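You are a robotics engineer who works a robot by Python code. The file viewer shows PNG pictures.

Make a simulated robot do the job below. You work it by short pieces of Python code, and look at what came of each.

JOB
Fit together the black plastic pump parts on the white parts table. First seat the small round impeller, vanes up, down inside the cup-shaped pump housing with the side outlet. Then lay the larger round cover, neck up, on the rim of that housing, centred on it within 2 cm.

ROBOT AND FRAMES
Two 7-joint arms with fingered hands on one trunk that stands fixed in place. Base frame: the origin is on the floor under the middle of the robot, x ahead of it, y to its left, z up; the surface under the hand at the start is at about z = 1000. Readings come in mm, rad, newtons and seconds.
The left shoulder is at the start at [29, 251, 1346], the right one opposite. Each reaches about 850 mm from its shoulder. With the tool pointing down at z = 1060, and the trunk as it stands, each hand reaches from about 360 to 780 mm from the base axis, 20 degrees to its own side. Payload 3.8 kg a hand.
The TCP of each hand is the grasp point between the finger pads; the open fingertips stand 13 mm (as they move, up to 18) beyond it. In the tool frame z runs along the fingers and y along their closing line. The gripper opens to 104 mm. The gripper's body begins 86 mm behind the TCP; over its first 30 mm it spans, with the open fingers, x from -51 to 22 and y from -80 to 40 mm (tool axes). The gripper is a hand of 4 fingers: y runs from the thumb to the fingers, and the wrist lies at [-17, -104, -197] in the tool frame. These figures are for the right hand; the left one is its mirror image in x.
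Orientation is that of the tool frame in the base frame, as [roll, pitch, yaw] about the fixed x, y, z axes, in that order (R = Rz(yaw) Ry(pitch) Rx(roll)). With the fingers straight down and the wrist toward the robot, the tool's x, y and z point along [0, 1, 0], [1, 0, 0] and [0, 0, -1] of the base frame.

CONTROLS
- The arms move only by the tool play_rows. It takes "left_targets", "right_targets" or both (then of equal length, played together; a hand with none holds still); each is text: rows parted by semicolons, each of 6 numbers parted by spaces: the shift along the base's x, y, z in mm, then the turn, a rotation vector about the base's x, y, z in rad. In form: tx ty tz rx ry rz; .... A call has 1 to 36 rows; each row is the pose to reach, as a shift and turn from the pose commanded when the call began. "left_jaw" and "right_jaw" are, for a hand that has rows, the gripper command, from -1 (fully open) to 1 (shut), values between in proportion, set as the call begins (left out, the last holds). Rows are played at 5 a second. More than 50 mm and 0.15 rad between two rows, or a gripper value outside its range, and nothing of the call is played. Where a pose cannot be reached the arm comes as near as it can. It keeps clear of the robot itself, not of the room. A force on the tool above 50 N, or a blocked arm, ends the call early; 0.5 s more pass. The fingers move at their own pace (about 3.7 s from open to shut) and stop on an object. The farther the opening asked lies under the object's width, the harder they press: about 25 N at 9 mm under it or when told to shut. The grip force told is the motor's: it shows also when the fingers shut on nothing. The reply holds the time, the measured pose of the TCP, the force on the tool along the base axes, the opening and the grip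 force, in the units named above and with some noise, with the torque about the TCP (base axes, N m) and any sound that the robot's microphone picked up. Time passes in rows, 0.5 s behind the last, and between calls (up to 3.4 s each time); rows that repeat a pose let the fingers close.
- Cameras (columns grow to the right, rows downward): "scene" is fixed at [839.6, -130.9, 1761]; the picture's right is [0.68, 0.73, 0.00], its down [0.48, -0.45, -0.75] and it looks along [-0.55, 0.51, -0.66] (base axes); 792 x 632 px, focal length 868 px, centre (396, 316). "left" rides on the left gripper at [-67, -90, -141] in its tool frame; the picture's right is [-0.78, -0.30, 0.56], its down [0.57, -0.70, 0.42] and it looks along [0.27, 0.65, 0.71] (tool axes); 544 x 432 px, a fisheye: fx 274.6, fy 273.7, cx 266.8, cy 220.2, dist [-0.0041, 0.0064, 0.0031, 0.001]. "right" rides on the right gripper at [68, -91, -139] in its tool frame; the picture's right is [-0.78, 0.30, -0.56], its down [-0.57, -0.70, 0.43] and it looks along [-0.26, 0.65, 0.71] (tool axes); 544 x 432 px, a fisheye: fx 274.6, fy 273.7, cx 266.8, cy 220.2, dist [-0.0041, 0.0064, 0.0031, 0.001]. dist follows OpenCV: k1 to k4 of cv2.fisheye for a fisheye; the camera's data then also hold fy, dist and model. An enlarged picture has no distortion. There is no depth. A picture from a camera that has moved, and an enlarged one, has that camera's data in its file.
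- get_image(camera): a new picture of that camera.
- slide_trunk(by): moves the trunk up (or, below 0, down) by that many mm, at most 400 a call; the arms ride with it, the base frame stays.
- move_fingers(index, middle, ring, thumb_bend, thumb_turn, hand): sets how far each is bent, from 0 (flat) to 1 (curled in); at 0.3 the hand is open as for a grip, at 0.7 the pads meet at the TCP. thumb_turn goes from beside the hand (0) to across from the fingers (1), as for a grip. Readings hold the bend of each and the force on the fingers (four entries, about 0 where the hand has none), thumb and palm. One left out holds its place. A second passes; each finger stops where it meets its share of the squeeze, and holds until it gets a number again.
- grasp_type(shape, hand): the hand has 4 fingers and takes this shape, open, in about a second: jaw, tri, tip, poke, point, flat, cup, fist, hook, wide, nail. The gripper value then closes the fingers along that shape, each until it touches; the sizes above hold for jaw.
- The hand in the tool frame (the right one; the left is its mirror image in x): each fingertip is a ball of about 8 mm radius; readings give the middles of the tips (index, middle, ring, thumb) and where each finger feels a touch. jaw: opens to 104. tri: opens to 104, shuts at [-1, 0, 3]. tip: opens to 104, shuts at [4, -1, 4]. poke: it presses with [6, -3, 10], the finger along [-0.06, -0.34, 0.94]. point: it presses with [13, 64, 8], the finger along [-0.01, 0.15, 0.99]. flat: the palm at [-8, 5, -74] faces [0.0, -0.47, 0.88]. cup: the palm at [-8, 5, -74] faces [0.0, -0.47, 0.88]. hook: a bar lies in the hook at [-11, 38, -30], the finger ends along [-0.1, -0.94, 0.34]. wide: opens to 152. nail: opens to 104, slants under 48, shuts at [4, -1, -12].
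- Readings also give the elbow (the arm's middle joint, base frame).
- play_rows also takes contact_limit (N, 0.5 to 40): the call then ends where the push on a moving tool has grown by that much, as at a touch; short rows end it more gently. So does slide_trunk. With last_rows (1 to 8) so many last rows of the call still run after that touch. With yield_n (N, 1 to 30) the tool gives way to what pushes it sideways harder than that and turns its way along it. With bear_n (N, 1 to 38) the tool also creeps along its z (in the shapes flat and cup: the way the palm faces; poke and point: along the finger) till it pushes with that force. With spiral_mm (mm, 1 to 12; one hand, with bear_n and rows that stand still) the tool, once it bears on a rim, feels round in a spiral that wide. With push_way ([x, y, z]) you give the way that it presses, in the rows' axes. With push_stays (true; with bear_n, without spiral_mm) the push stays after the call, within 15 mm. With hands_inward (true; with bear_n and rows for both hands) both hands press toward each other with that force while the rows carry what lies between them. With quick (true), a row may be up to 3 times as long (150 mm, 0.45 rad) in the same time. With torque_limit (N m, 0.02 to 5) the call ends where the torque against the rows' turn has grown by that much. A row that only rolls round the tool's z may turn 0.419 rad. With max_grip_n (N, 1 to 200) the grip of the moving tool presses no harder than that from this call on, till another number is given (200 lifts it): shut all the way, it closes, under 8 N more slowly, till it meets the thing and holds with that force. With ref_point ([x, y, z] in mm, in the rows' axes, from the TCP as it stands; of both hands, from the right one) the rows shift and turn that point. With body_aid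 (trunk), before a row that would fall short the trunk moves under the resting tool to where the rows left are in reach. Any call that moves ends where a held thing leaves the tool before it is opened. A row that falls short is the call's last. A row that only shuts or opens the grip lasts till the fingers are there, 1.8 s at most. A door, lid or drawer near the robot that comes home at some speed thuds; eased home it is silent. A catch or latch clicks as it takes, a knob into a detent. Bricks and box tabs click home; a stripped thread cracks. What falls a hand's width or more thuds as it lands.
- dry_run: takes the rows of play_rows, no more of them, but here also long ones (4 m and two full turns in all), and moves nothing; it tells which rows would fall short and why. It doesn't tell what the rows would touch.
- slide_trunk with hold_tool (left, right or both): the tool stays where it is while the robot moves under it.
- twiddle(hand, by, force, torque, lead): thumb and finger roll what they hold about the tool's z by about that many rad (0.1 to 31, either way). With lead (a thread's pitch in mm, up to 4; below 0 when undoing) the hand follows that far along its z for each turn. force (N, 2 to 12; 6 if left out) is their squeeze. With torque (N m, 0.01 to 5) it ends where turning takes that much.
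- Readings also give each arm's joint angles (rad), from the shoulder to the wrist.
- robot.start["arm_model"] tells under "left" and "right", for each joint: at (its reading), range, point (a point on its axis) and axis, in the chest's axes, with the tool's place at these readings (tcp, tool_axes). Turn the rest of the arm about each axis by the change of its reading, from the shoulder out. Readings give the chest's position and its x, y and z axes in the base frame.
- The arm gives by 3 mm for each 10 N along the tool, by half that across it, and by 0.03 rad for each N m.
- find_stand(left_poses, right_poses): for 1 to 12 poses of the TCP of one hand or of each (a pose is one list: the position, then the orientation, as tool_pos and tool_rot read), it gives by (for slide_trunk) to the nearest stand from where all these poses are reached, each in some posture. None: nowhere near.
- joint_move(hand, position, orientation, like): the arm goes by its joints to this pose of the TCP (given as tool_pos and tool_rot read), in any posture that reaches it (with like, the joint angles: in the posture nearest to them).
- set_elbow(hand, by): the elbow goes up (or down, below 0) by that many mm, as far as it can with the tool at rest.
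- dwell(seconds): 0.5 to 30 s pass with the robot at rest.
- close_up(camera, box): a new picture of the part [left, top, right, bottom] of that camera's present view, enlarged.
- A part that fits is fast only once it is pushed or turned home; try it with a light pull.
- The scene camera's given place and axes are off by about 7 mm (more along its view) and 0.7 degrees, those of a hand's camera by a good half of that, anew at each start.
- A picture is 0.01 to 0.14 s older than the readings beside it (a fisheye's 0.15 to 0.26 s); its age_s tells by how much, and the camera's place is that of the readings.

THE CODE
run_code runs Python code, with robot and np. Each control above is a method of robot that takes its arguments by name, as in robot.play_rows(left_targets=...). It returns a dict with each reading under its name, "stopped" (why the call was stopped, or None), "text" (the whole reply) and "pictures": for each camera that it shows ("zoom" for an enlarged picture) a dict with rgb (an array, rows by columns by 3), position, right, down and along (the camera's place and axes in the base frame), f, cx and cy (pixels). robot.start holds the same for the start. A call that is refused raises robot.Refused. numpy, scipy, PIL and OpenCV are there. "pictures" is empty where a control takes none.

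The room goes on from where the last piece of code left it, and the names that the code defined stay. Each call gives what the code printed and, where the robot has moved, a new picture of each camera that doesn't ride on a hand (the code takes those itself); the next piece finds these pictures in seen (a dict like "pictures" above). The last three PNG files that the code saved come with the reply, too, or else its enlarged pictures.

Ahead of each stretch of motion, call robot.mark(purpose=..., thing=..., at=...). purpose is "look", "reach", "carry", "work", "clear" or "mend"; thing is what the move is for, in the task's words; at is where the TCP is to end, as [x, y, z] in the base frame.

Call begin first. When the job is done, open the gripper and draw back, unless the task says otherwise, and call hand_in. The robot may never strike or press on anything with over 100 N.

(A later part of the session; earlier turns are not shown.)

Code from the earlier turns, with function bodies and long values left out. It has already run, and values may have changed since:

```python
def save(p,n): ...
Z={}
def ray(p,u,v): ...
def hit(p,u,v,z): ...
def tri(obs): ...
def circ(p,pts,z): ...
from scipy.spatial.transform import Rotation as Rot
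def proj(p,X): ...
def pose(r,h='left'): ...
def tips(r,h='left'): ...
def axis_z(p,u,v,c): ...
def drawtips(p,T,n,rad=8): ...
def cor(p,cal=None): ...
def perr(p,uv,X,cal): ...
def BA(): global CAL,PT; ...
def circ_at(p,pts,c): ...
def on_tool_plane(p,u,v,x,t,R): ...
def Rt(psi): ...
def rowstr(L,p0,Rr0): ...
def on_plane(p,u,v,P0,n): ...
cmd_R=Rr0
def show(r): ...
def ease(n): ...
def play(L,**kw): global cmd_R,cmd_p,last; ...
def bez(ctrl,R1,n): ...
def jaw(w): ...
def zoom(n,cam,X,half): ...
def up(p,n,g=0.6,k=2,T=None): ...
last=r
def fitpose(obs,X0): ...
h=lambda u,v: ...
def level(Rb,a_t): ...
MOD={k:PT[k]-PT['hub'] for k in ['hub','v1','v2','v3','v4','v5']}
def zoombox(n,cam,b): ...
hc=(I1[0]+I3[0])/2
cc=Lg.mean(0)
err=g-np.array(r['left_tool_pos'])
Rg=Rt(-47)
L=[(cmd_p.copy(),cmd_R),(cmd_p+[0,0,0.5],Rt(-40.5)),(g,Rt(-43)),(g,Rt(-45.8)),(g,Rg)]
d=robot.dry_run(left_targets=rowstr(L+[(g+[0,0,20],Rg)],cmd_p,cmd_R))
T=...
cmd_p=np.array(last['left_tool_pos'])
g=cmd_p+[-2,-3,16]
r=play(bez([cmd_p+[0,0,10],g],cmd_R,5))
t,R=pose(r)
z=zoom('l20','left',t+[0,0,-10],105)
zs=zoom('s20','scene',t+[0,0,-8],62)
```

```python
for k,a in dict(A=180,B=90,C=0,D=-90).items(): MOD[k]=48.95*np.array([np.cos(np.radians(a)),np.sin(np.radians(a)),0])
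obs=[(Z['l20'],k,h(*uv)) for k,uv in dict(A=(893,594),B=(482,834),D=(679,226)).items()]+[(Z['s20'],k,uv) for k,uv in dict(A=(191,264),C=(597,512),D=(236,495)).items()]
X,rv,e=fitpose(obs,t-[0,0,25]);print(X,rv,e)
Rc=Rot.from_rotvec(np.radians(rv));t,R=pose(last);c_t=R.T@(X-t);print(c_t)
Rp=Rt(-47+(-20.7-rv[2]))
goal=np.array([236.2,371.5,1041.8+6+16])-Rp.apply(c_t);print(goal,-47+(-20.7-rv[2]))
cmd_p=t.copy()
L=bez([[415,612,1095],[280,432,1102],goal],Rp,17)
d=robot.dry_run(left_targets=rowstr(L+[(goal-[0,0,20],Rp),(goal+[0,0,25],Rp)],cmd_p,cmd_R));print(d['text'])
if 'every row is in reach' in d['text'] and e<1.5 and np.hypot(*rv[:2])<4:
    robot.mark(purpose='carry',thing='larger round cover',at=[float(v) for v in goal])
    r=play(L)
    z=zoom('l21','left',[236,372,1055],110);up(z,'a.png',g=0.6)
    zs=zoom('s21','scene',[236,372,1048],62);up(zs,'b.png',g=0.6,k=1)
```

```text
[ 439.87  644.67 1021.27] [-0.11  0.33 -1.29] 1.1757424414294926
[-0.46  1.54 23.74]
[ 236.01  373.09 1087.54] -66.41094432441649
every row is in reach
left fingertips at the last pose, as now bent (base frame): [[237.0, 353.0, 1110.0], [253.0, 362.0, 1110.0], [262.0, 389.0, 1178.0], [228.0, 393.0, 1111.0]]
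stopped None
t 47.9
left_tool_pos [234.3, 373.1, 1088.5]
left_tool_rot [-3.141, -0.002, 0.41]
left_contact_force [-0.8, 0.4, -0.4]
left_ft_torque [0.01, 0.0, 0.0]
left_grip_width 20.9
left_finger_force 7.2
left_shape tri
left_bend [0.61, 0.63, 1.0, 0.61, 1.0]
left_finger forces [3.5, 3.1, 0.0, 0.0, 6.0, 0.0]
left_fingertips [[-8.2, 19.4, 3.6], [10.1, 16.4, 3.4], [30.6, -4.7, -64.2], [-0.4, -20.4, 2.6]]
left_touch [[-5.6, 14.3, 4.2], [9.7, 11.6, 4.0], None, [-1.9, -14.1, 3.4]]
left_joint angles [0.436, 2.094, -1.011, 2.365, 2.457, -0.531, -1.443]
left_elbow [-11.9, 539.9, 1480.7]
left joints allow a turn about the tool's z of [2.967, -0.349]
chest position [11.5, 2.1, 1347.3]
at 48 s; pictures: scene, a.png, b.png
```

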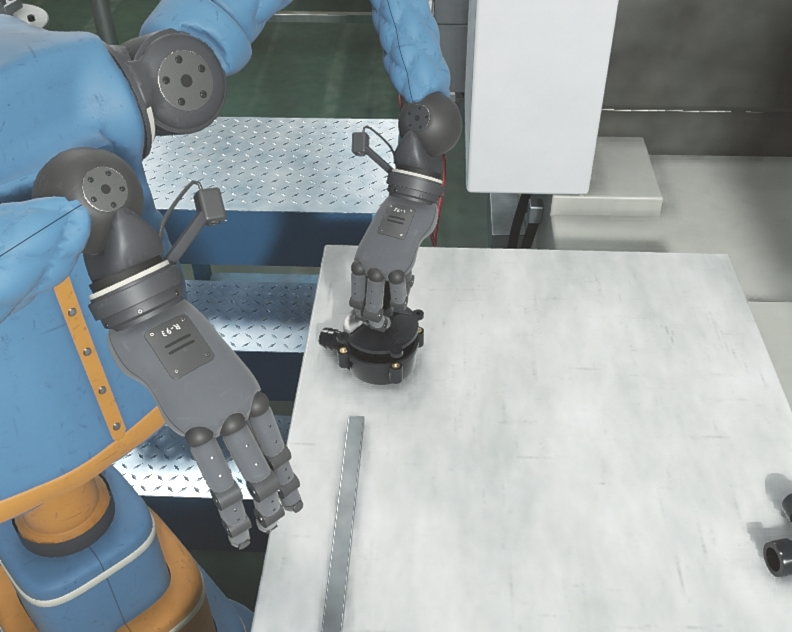

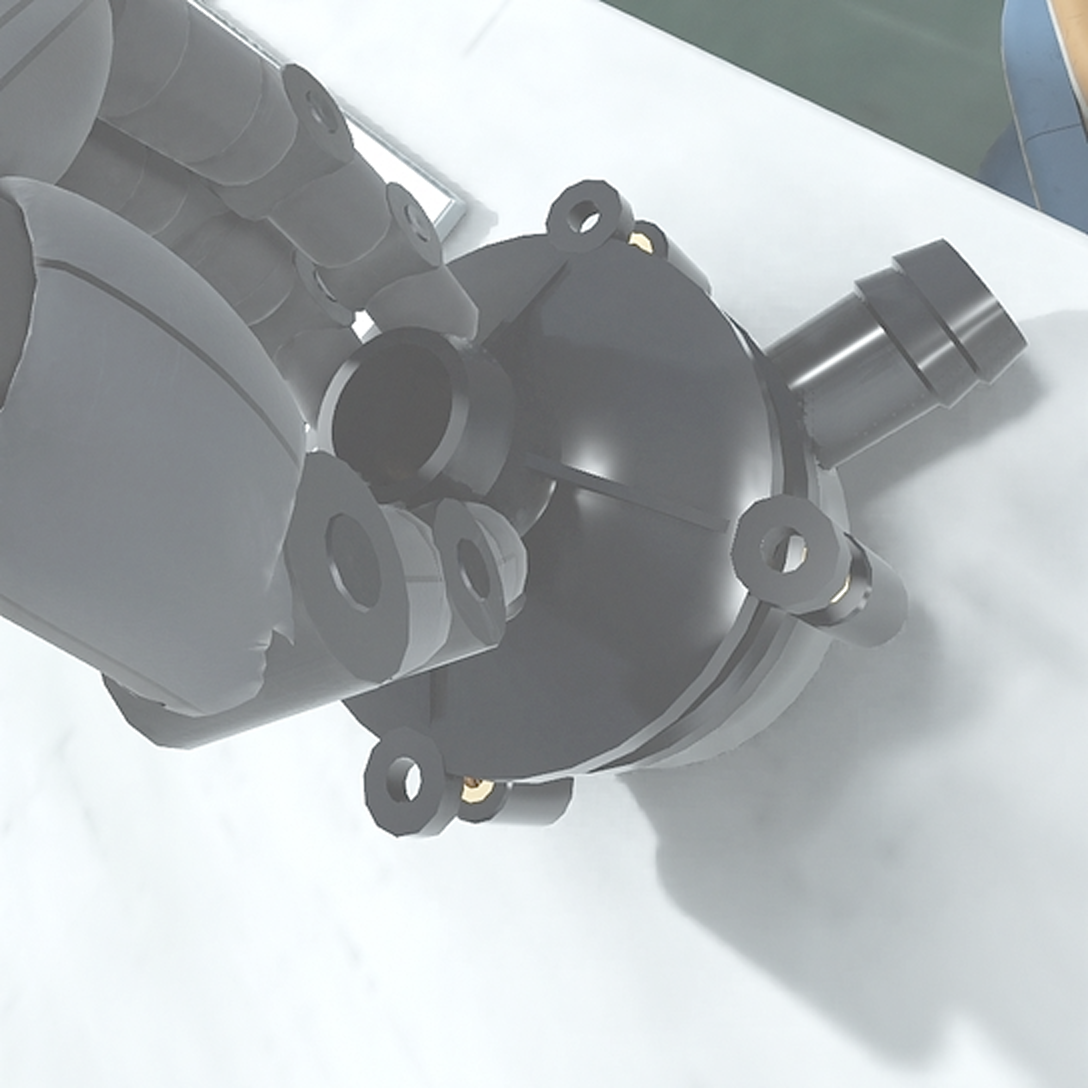

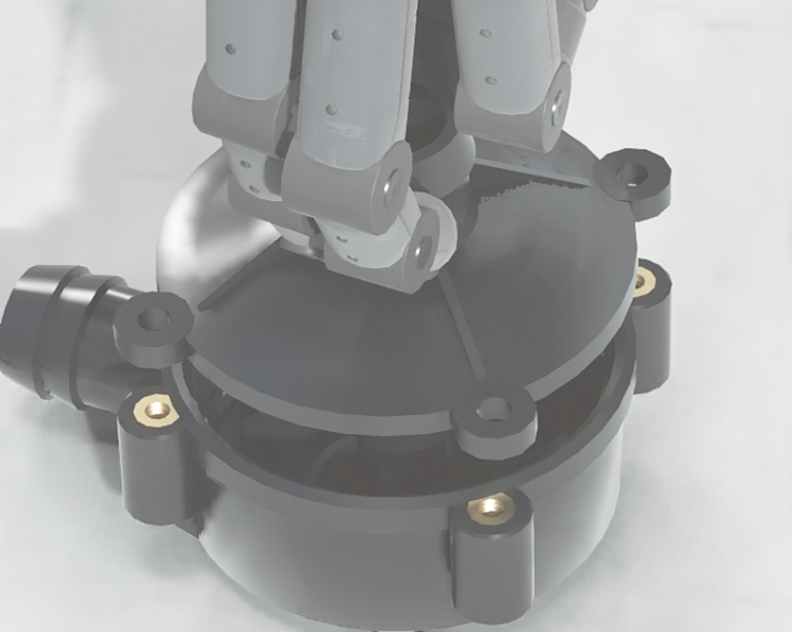

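```python
obs=[(Z['l21'],k,h(*uv)) for k,uv in dict(A=(784,549),B=(404,779),D=(583,216)).items()]+[(Z['s21'],k,uv) for k,uv in dict(B=(632,173),C=(494,408),D=(154,318)).items()]
t,R=pose(last)
X,rv,e=fitpose(obs,t-[0,0,24]);print(X,rv,e)
ql,qs=cor(Z['l21']),cor(Z['s21'])
J1=tri([(ql,*h(474,777)),(qs,630,281)]);J3=tri([(ql,*h(635,250)),(qs,156,410)]);hc2=(J1[0]+J3[0])/2;print(J1,J3,hc2,hc)
dxy=((hc+hc2)/2-X)[:2];drop=X[2]-6-hc2[2];print(dxy,drop)
if np.linalg.norm(dxy)<5 and e<1.5:
    cmd_p=t.copy();g=t+[*dxy,-drop]
    robot.mark(purpose='carry',thing='larger round cover',at=[float(v) for v in g])
    zz=[2,6,10,13,drop-2,drop-0.5,drop+1,drop+2.3,drop+3.6,drop+5]
    L=[(t+[*(dxy*min(1,d/8)),-d],cmd_R) for d in zz]
    r=play(L,contact_limit=2.5)
    z=zoom('l22','left',[236,372,1045],115);up(z,'a.png',g=0.6)
    zs=zoom('s22','scene',[236,372,1045],62);up(zs,'b.png',g=0.6,k=1)
```

```text
[ 233.64  373.69 1064.28] [  2.01   0.34 -19.76] 1.181250997514266
(array([ 252.64,  417.41, 1040.99]), [0.4, 0.4]) (array([ 216.96,  326.04, 1040.52]), [1.0, 1.0]) [ 234.8   371.73 1040.76] [ 236.19  371.45 1041.84]
[ 1.86 -2.1 ] 17.52451776717089
stopped stopped in row 10 (left hand): the force on the tool changed by as much as was asked; the commanded pose now lies on the row's line, as far along as the tool got
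t 50.4
left_tool_pos [237.9, 369.9, 1071.1]
left_tool_rot [3.141, -0.002, 0.41]
left_contact_force [0.2, 0.2, 0.2]
left_ft_torque [0.01, -0.02, 0.02]
left_grip_width 22.2
left_finger_force 8.7
left_shape tri
left_bend [0.62, 0.63, 1.0, 0.6, 1.0]
left_finger forces [4.6, 3.6, 0.1, 0.1, 7.0, 0.1]
left_fingertips [[-8.2, 19.4, 3.6], [10.9, 16.1, 3.8], [30.6, -4.7, -64.2], [-0.4, -20.4, 2.6]]
left_touch [[-7.2, 12.7, 4.3], [10.0, 11.8, 5.9], None, [-2.2, -14.8, 2.4]]
left_joint angles [0.394, 2.042, -1.012, 2.349, 2.407, -0.489, -1.424]
left_elbow [-1.7, 549.2, 1465.9]
left joints allow a turn about the tool's z of [2.967, -0.524]
chest position [11.5, 2.1, 1347.3]
stopped in row 10 (left hand) the force on the tool changed by as much as was asked; the commanded pose now lies on the row's line, as far along as the tool got
at 50 s; pictures: scene, a.png, b.png
```

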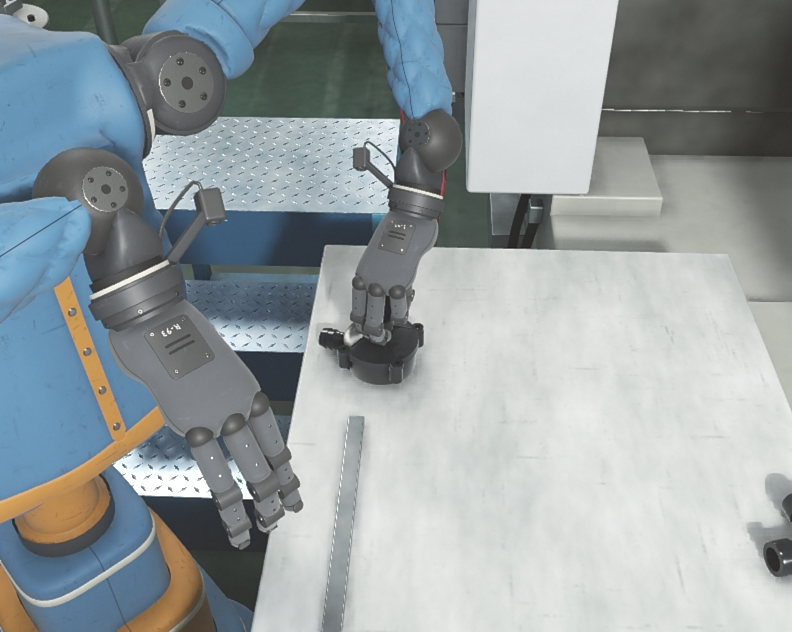

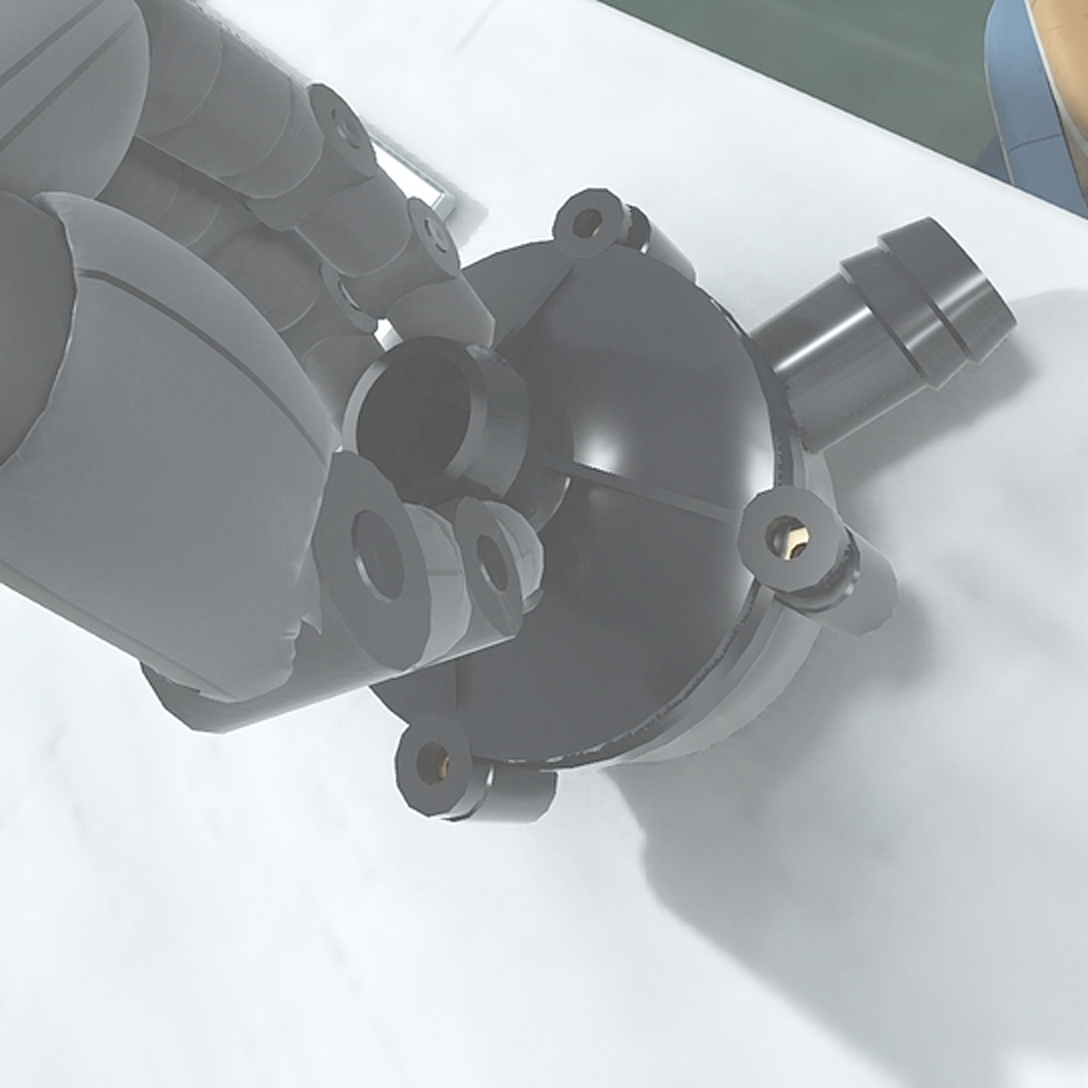

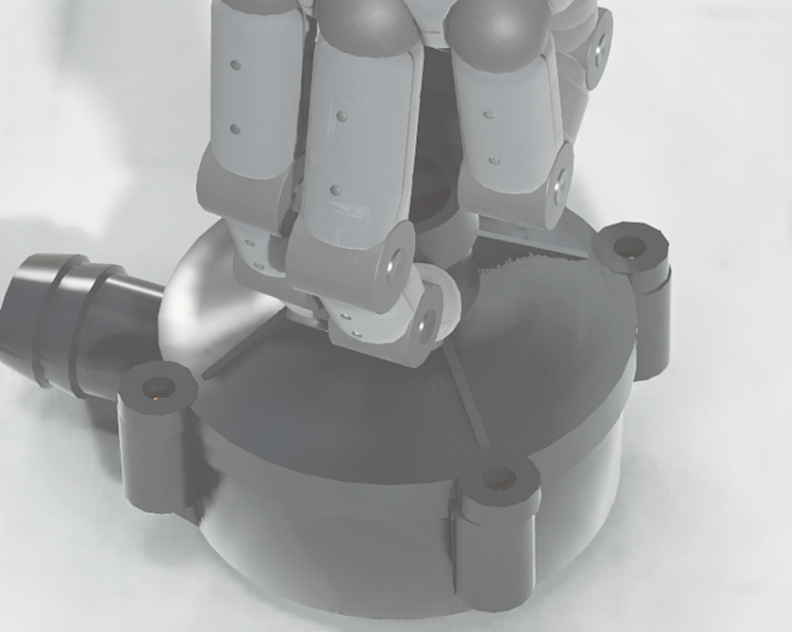

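```python
cmd_p=np.array(last['left_tool_pos'])
g=np.array([320,450,1190.])
L=bez([cmd_p+[0,0,60],cmd_p+[10,10,100],g],cmd_R,10)
d=robot.dry_run(left_targets=rowstr(L,cmd_p,cmd_R));print(d['text'])
if 'every row is in reach' in d['text']:
    robot.mark(purpose='clear',thing='larger round cover',at=[float(v) for v in g])
    r=play([(cmd_p.copy(),cmd_R)],left_jaw=jaw(46))
    if r['left_grip_width']>40 and max(r['left_finger forces'])<1:
        r=play(L,left_jaw=-1)
    z=zoom('l23','left',[236,372,1045],60);up(z,'a.png',g=0.6)
    zs=zoom('s23','scene',[236,372,1045],62);up(zs,'b.png',g=0.6,k=1)
```

```text
every row is in reach
left fingertips at the last pose, as now bent (base frame): [[321.0, 431.0, 1185.0], [337.0, 441.0, 1185.0], [346.0, 467.0, 1253.0], [312.0, 471.0, 1186.0]]
stopped None
t 51.8
left_tool_pos [238.0, 370.0, 1071.2]
left_tool_rot [-3.141, -0.002, 0.41]
left_contact_force [-0.5, -0.7, 0.3]
left_mean force [-0.08, -0.13, -0.21]
left_ft_torque [0.0, -0.02, 0.04]
left_grip_width 45.6
left_finger_force 0.0
left_shape tri
left_bend [0.53, 0.52, 0.95, 0.52, 1.0]
left_finger forces [0.0, 0.1, 0.0, 0.0, 0.0, 0.0]
left_fingertips [[-10.2, 29.8, 3.7], [10.8, 30.9, 3.9], [29.7, -6.6, -54.4], [-0.4, -32.0, 2.4]]
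left_joint angles [0.393, 2.042, -1.011, 2.349, 2.407, -0.489, -1.422]
left_elbow [-1.7, 549.2, 1465.9]
left joints allow a turn about the tool's z of [2.967, -0.524]
chest position [11.6, 2.1, 1347.3]
stopped None
t 54.2
left_tool_pos [320.5, 452.3, 1188.6]
left_tool_rot [3.141, -0.002, 0.41]
left_contact_force [0.3, -0.7, -0.2]
left_ft_torque [0.01, -0.03, 0.02]
left_grip_width 96.6
left_finger_force 0.0
left_shape tri
left_bend [0.31, 0.3, 0.95, 0.36, 0.98]
left_finger forces [0.1, 0.1, 0.1, 0.0, 0.0, 0.0]
left_fingertips [[-11.9, 57.9, 3.0], [11.5, 60.2, 3.7], [30.1, -6.4, -54.3], [0.0, -60.4, 1.4]]
left_joint angles [0.487, 1.979, -0.654, 1.934, 2.512, -1.049, -1.318]
left_elbow [-0.4, 551.7, 1461.3]
left joints allow a turn about the tool's z of [1.047, -1.047]
chest position [12.3, 1.6, 1347.3]
at 55 s; pictures: scene, a.png, b.png
```

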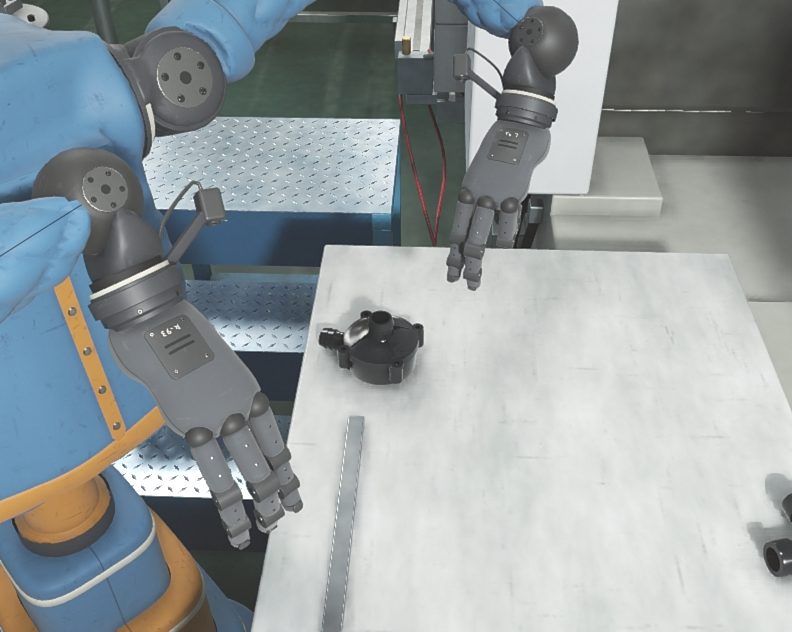

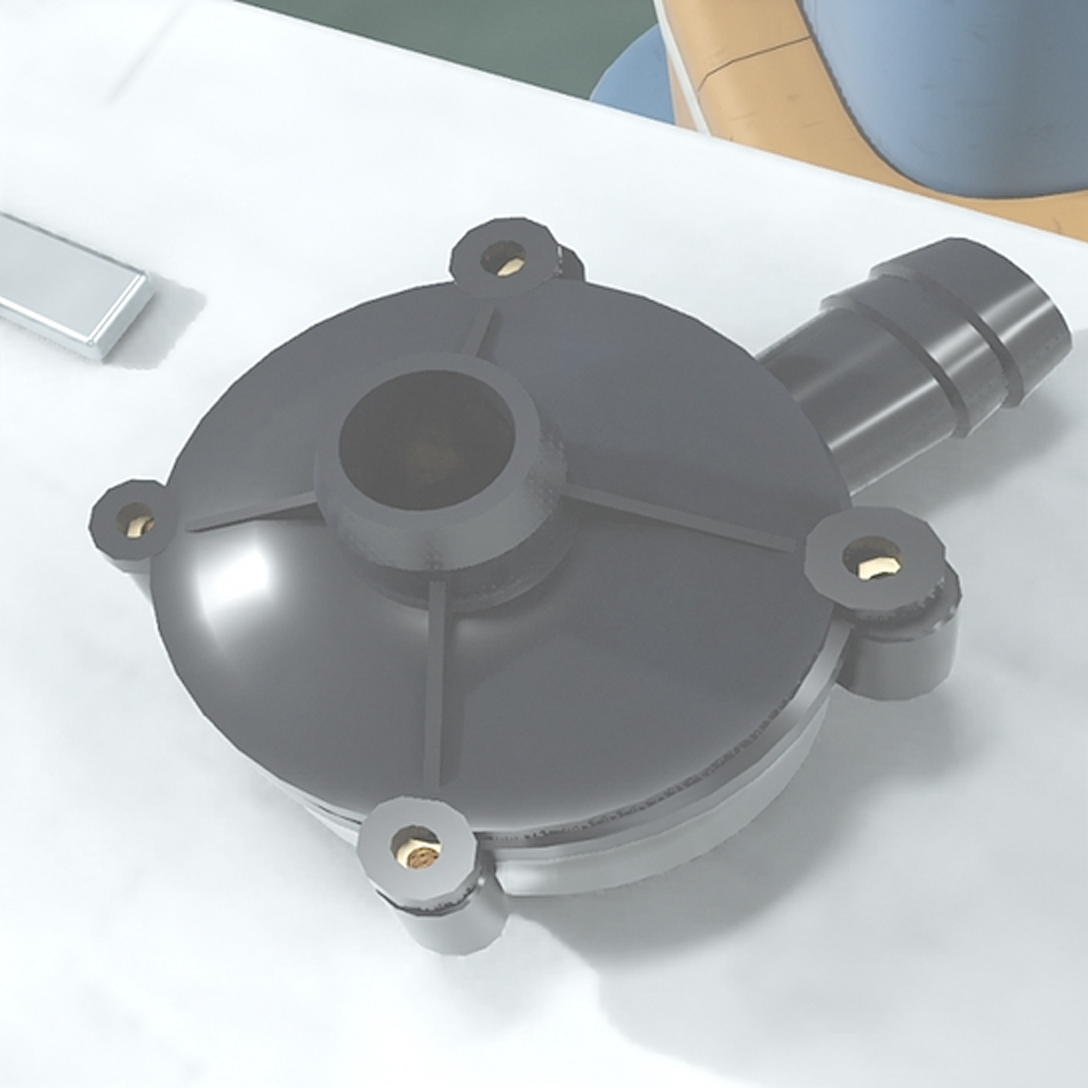

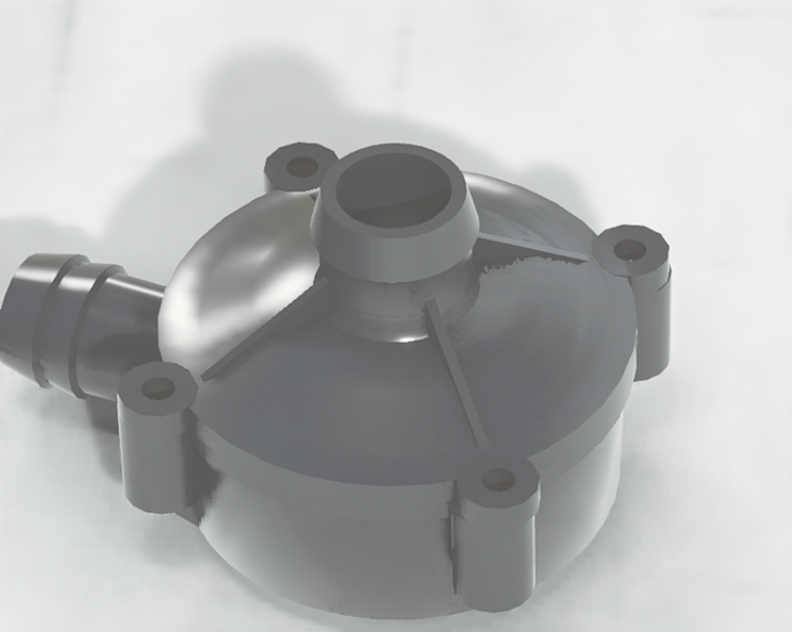

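Request:
hand_in()

```text
Handed in.
```

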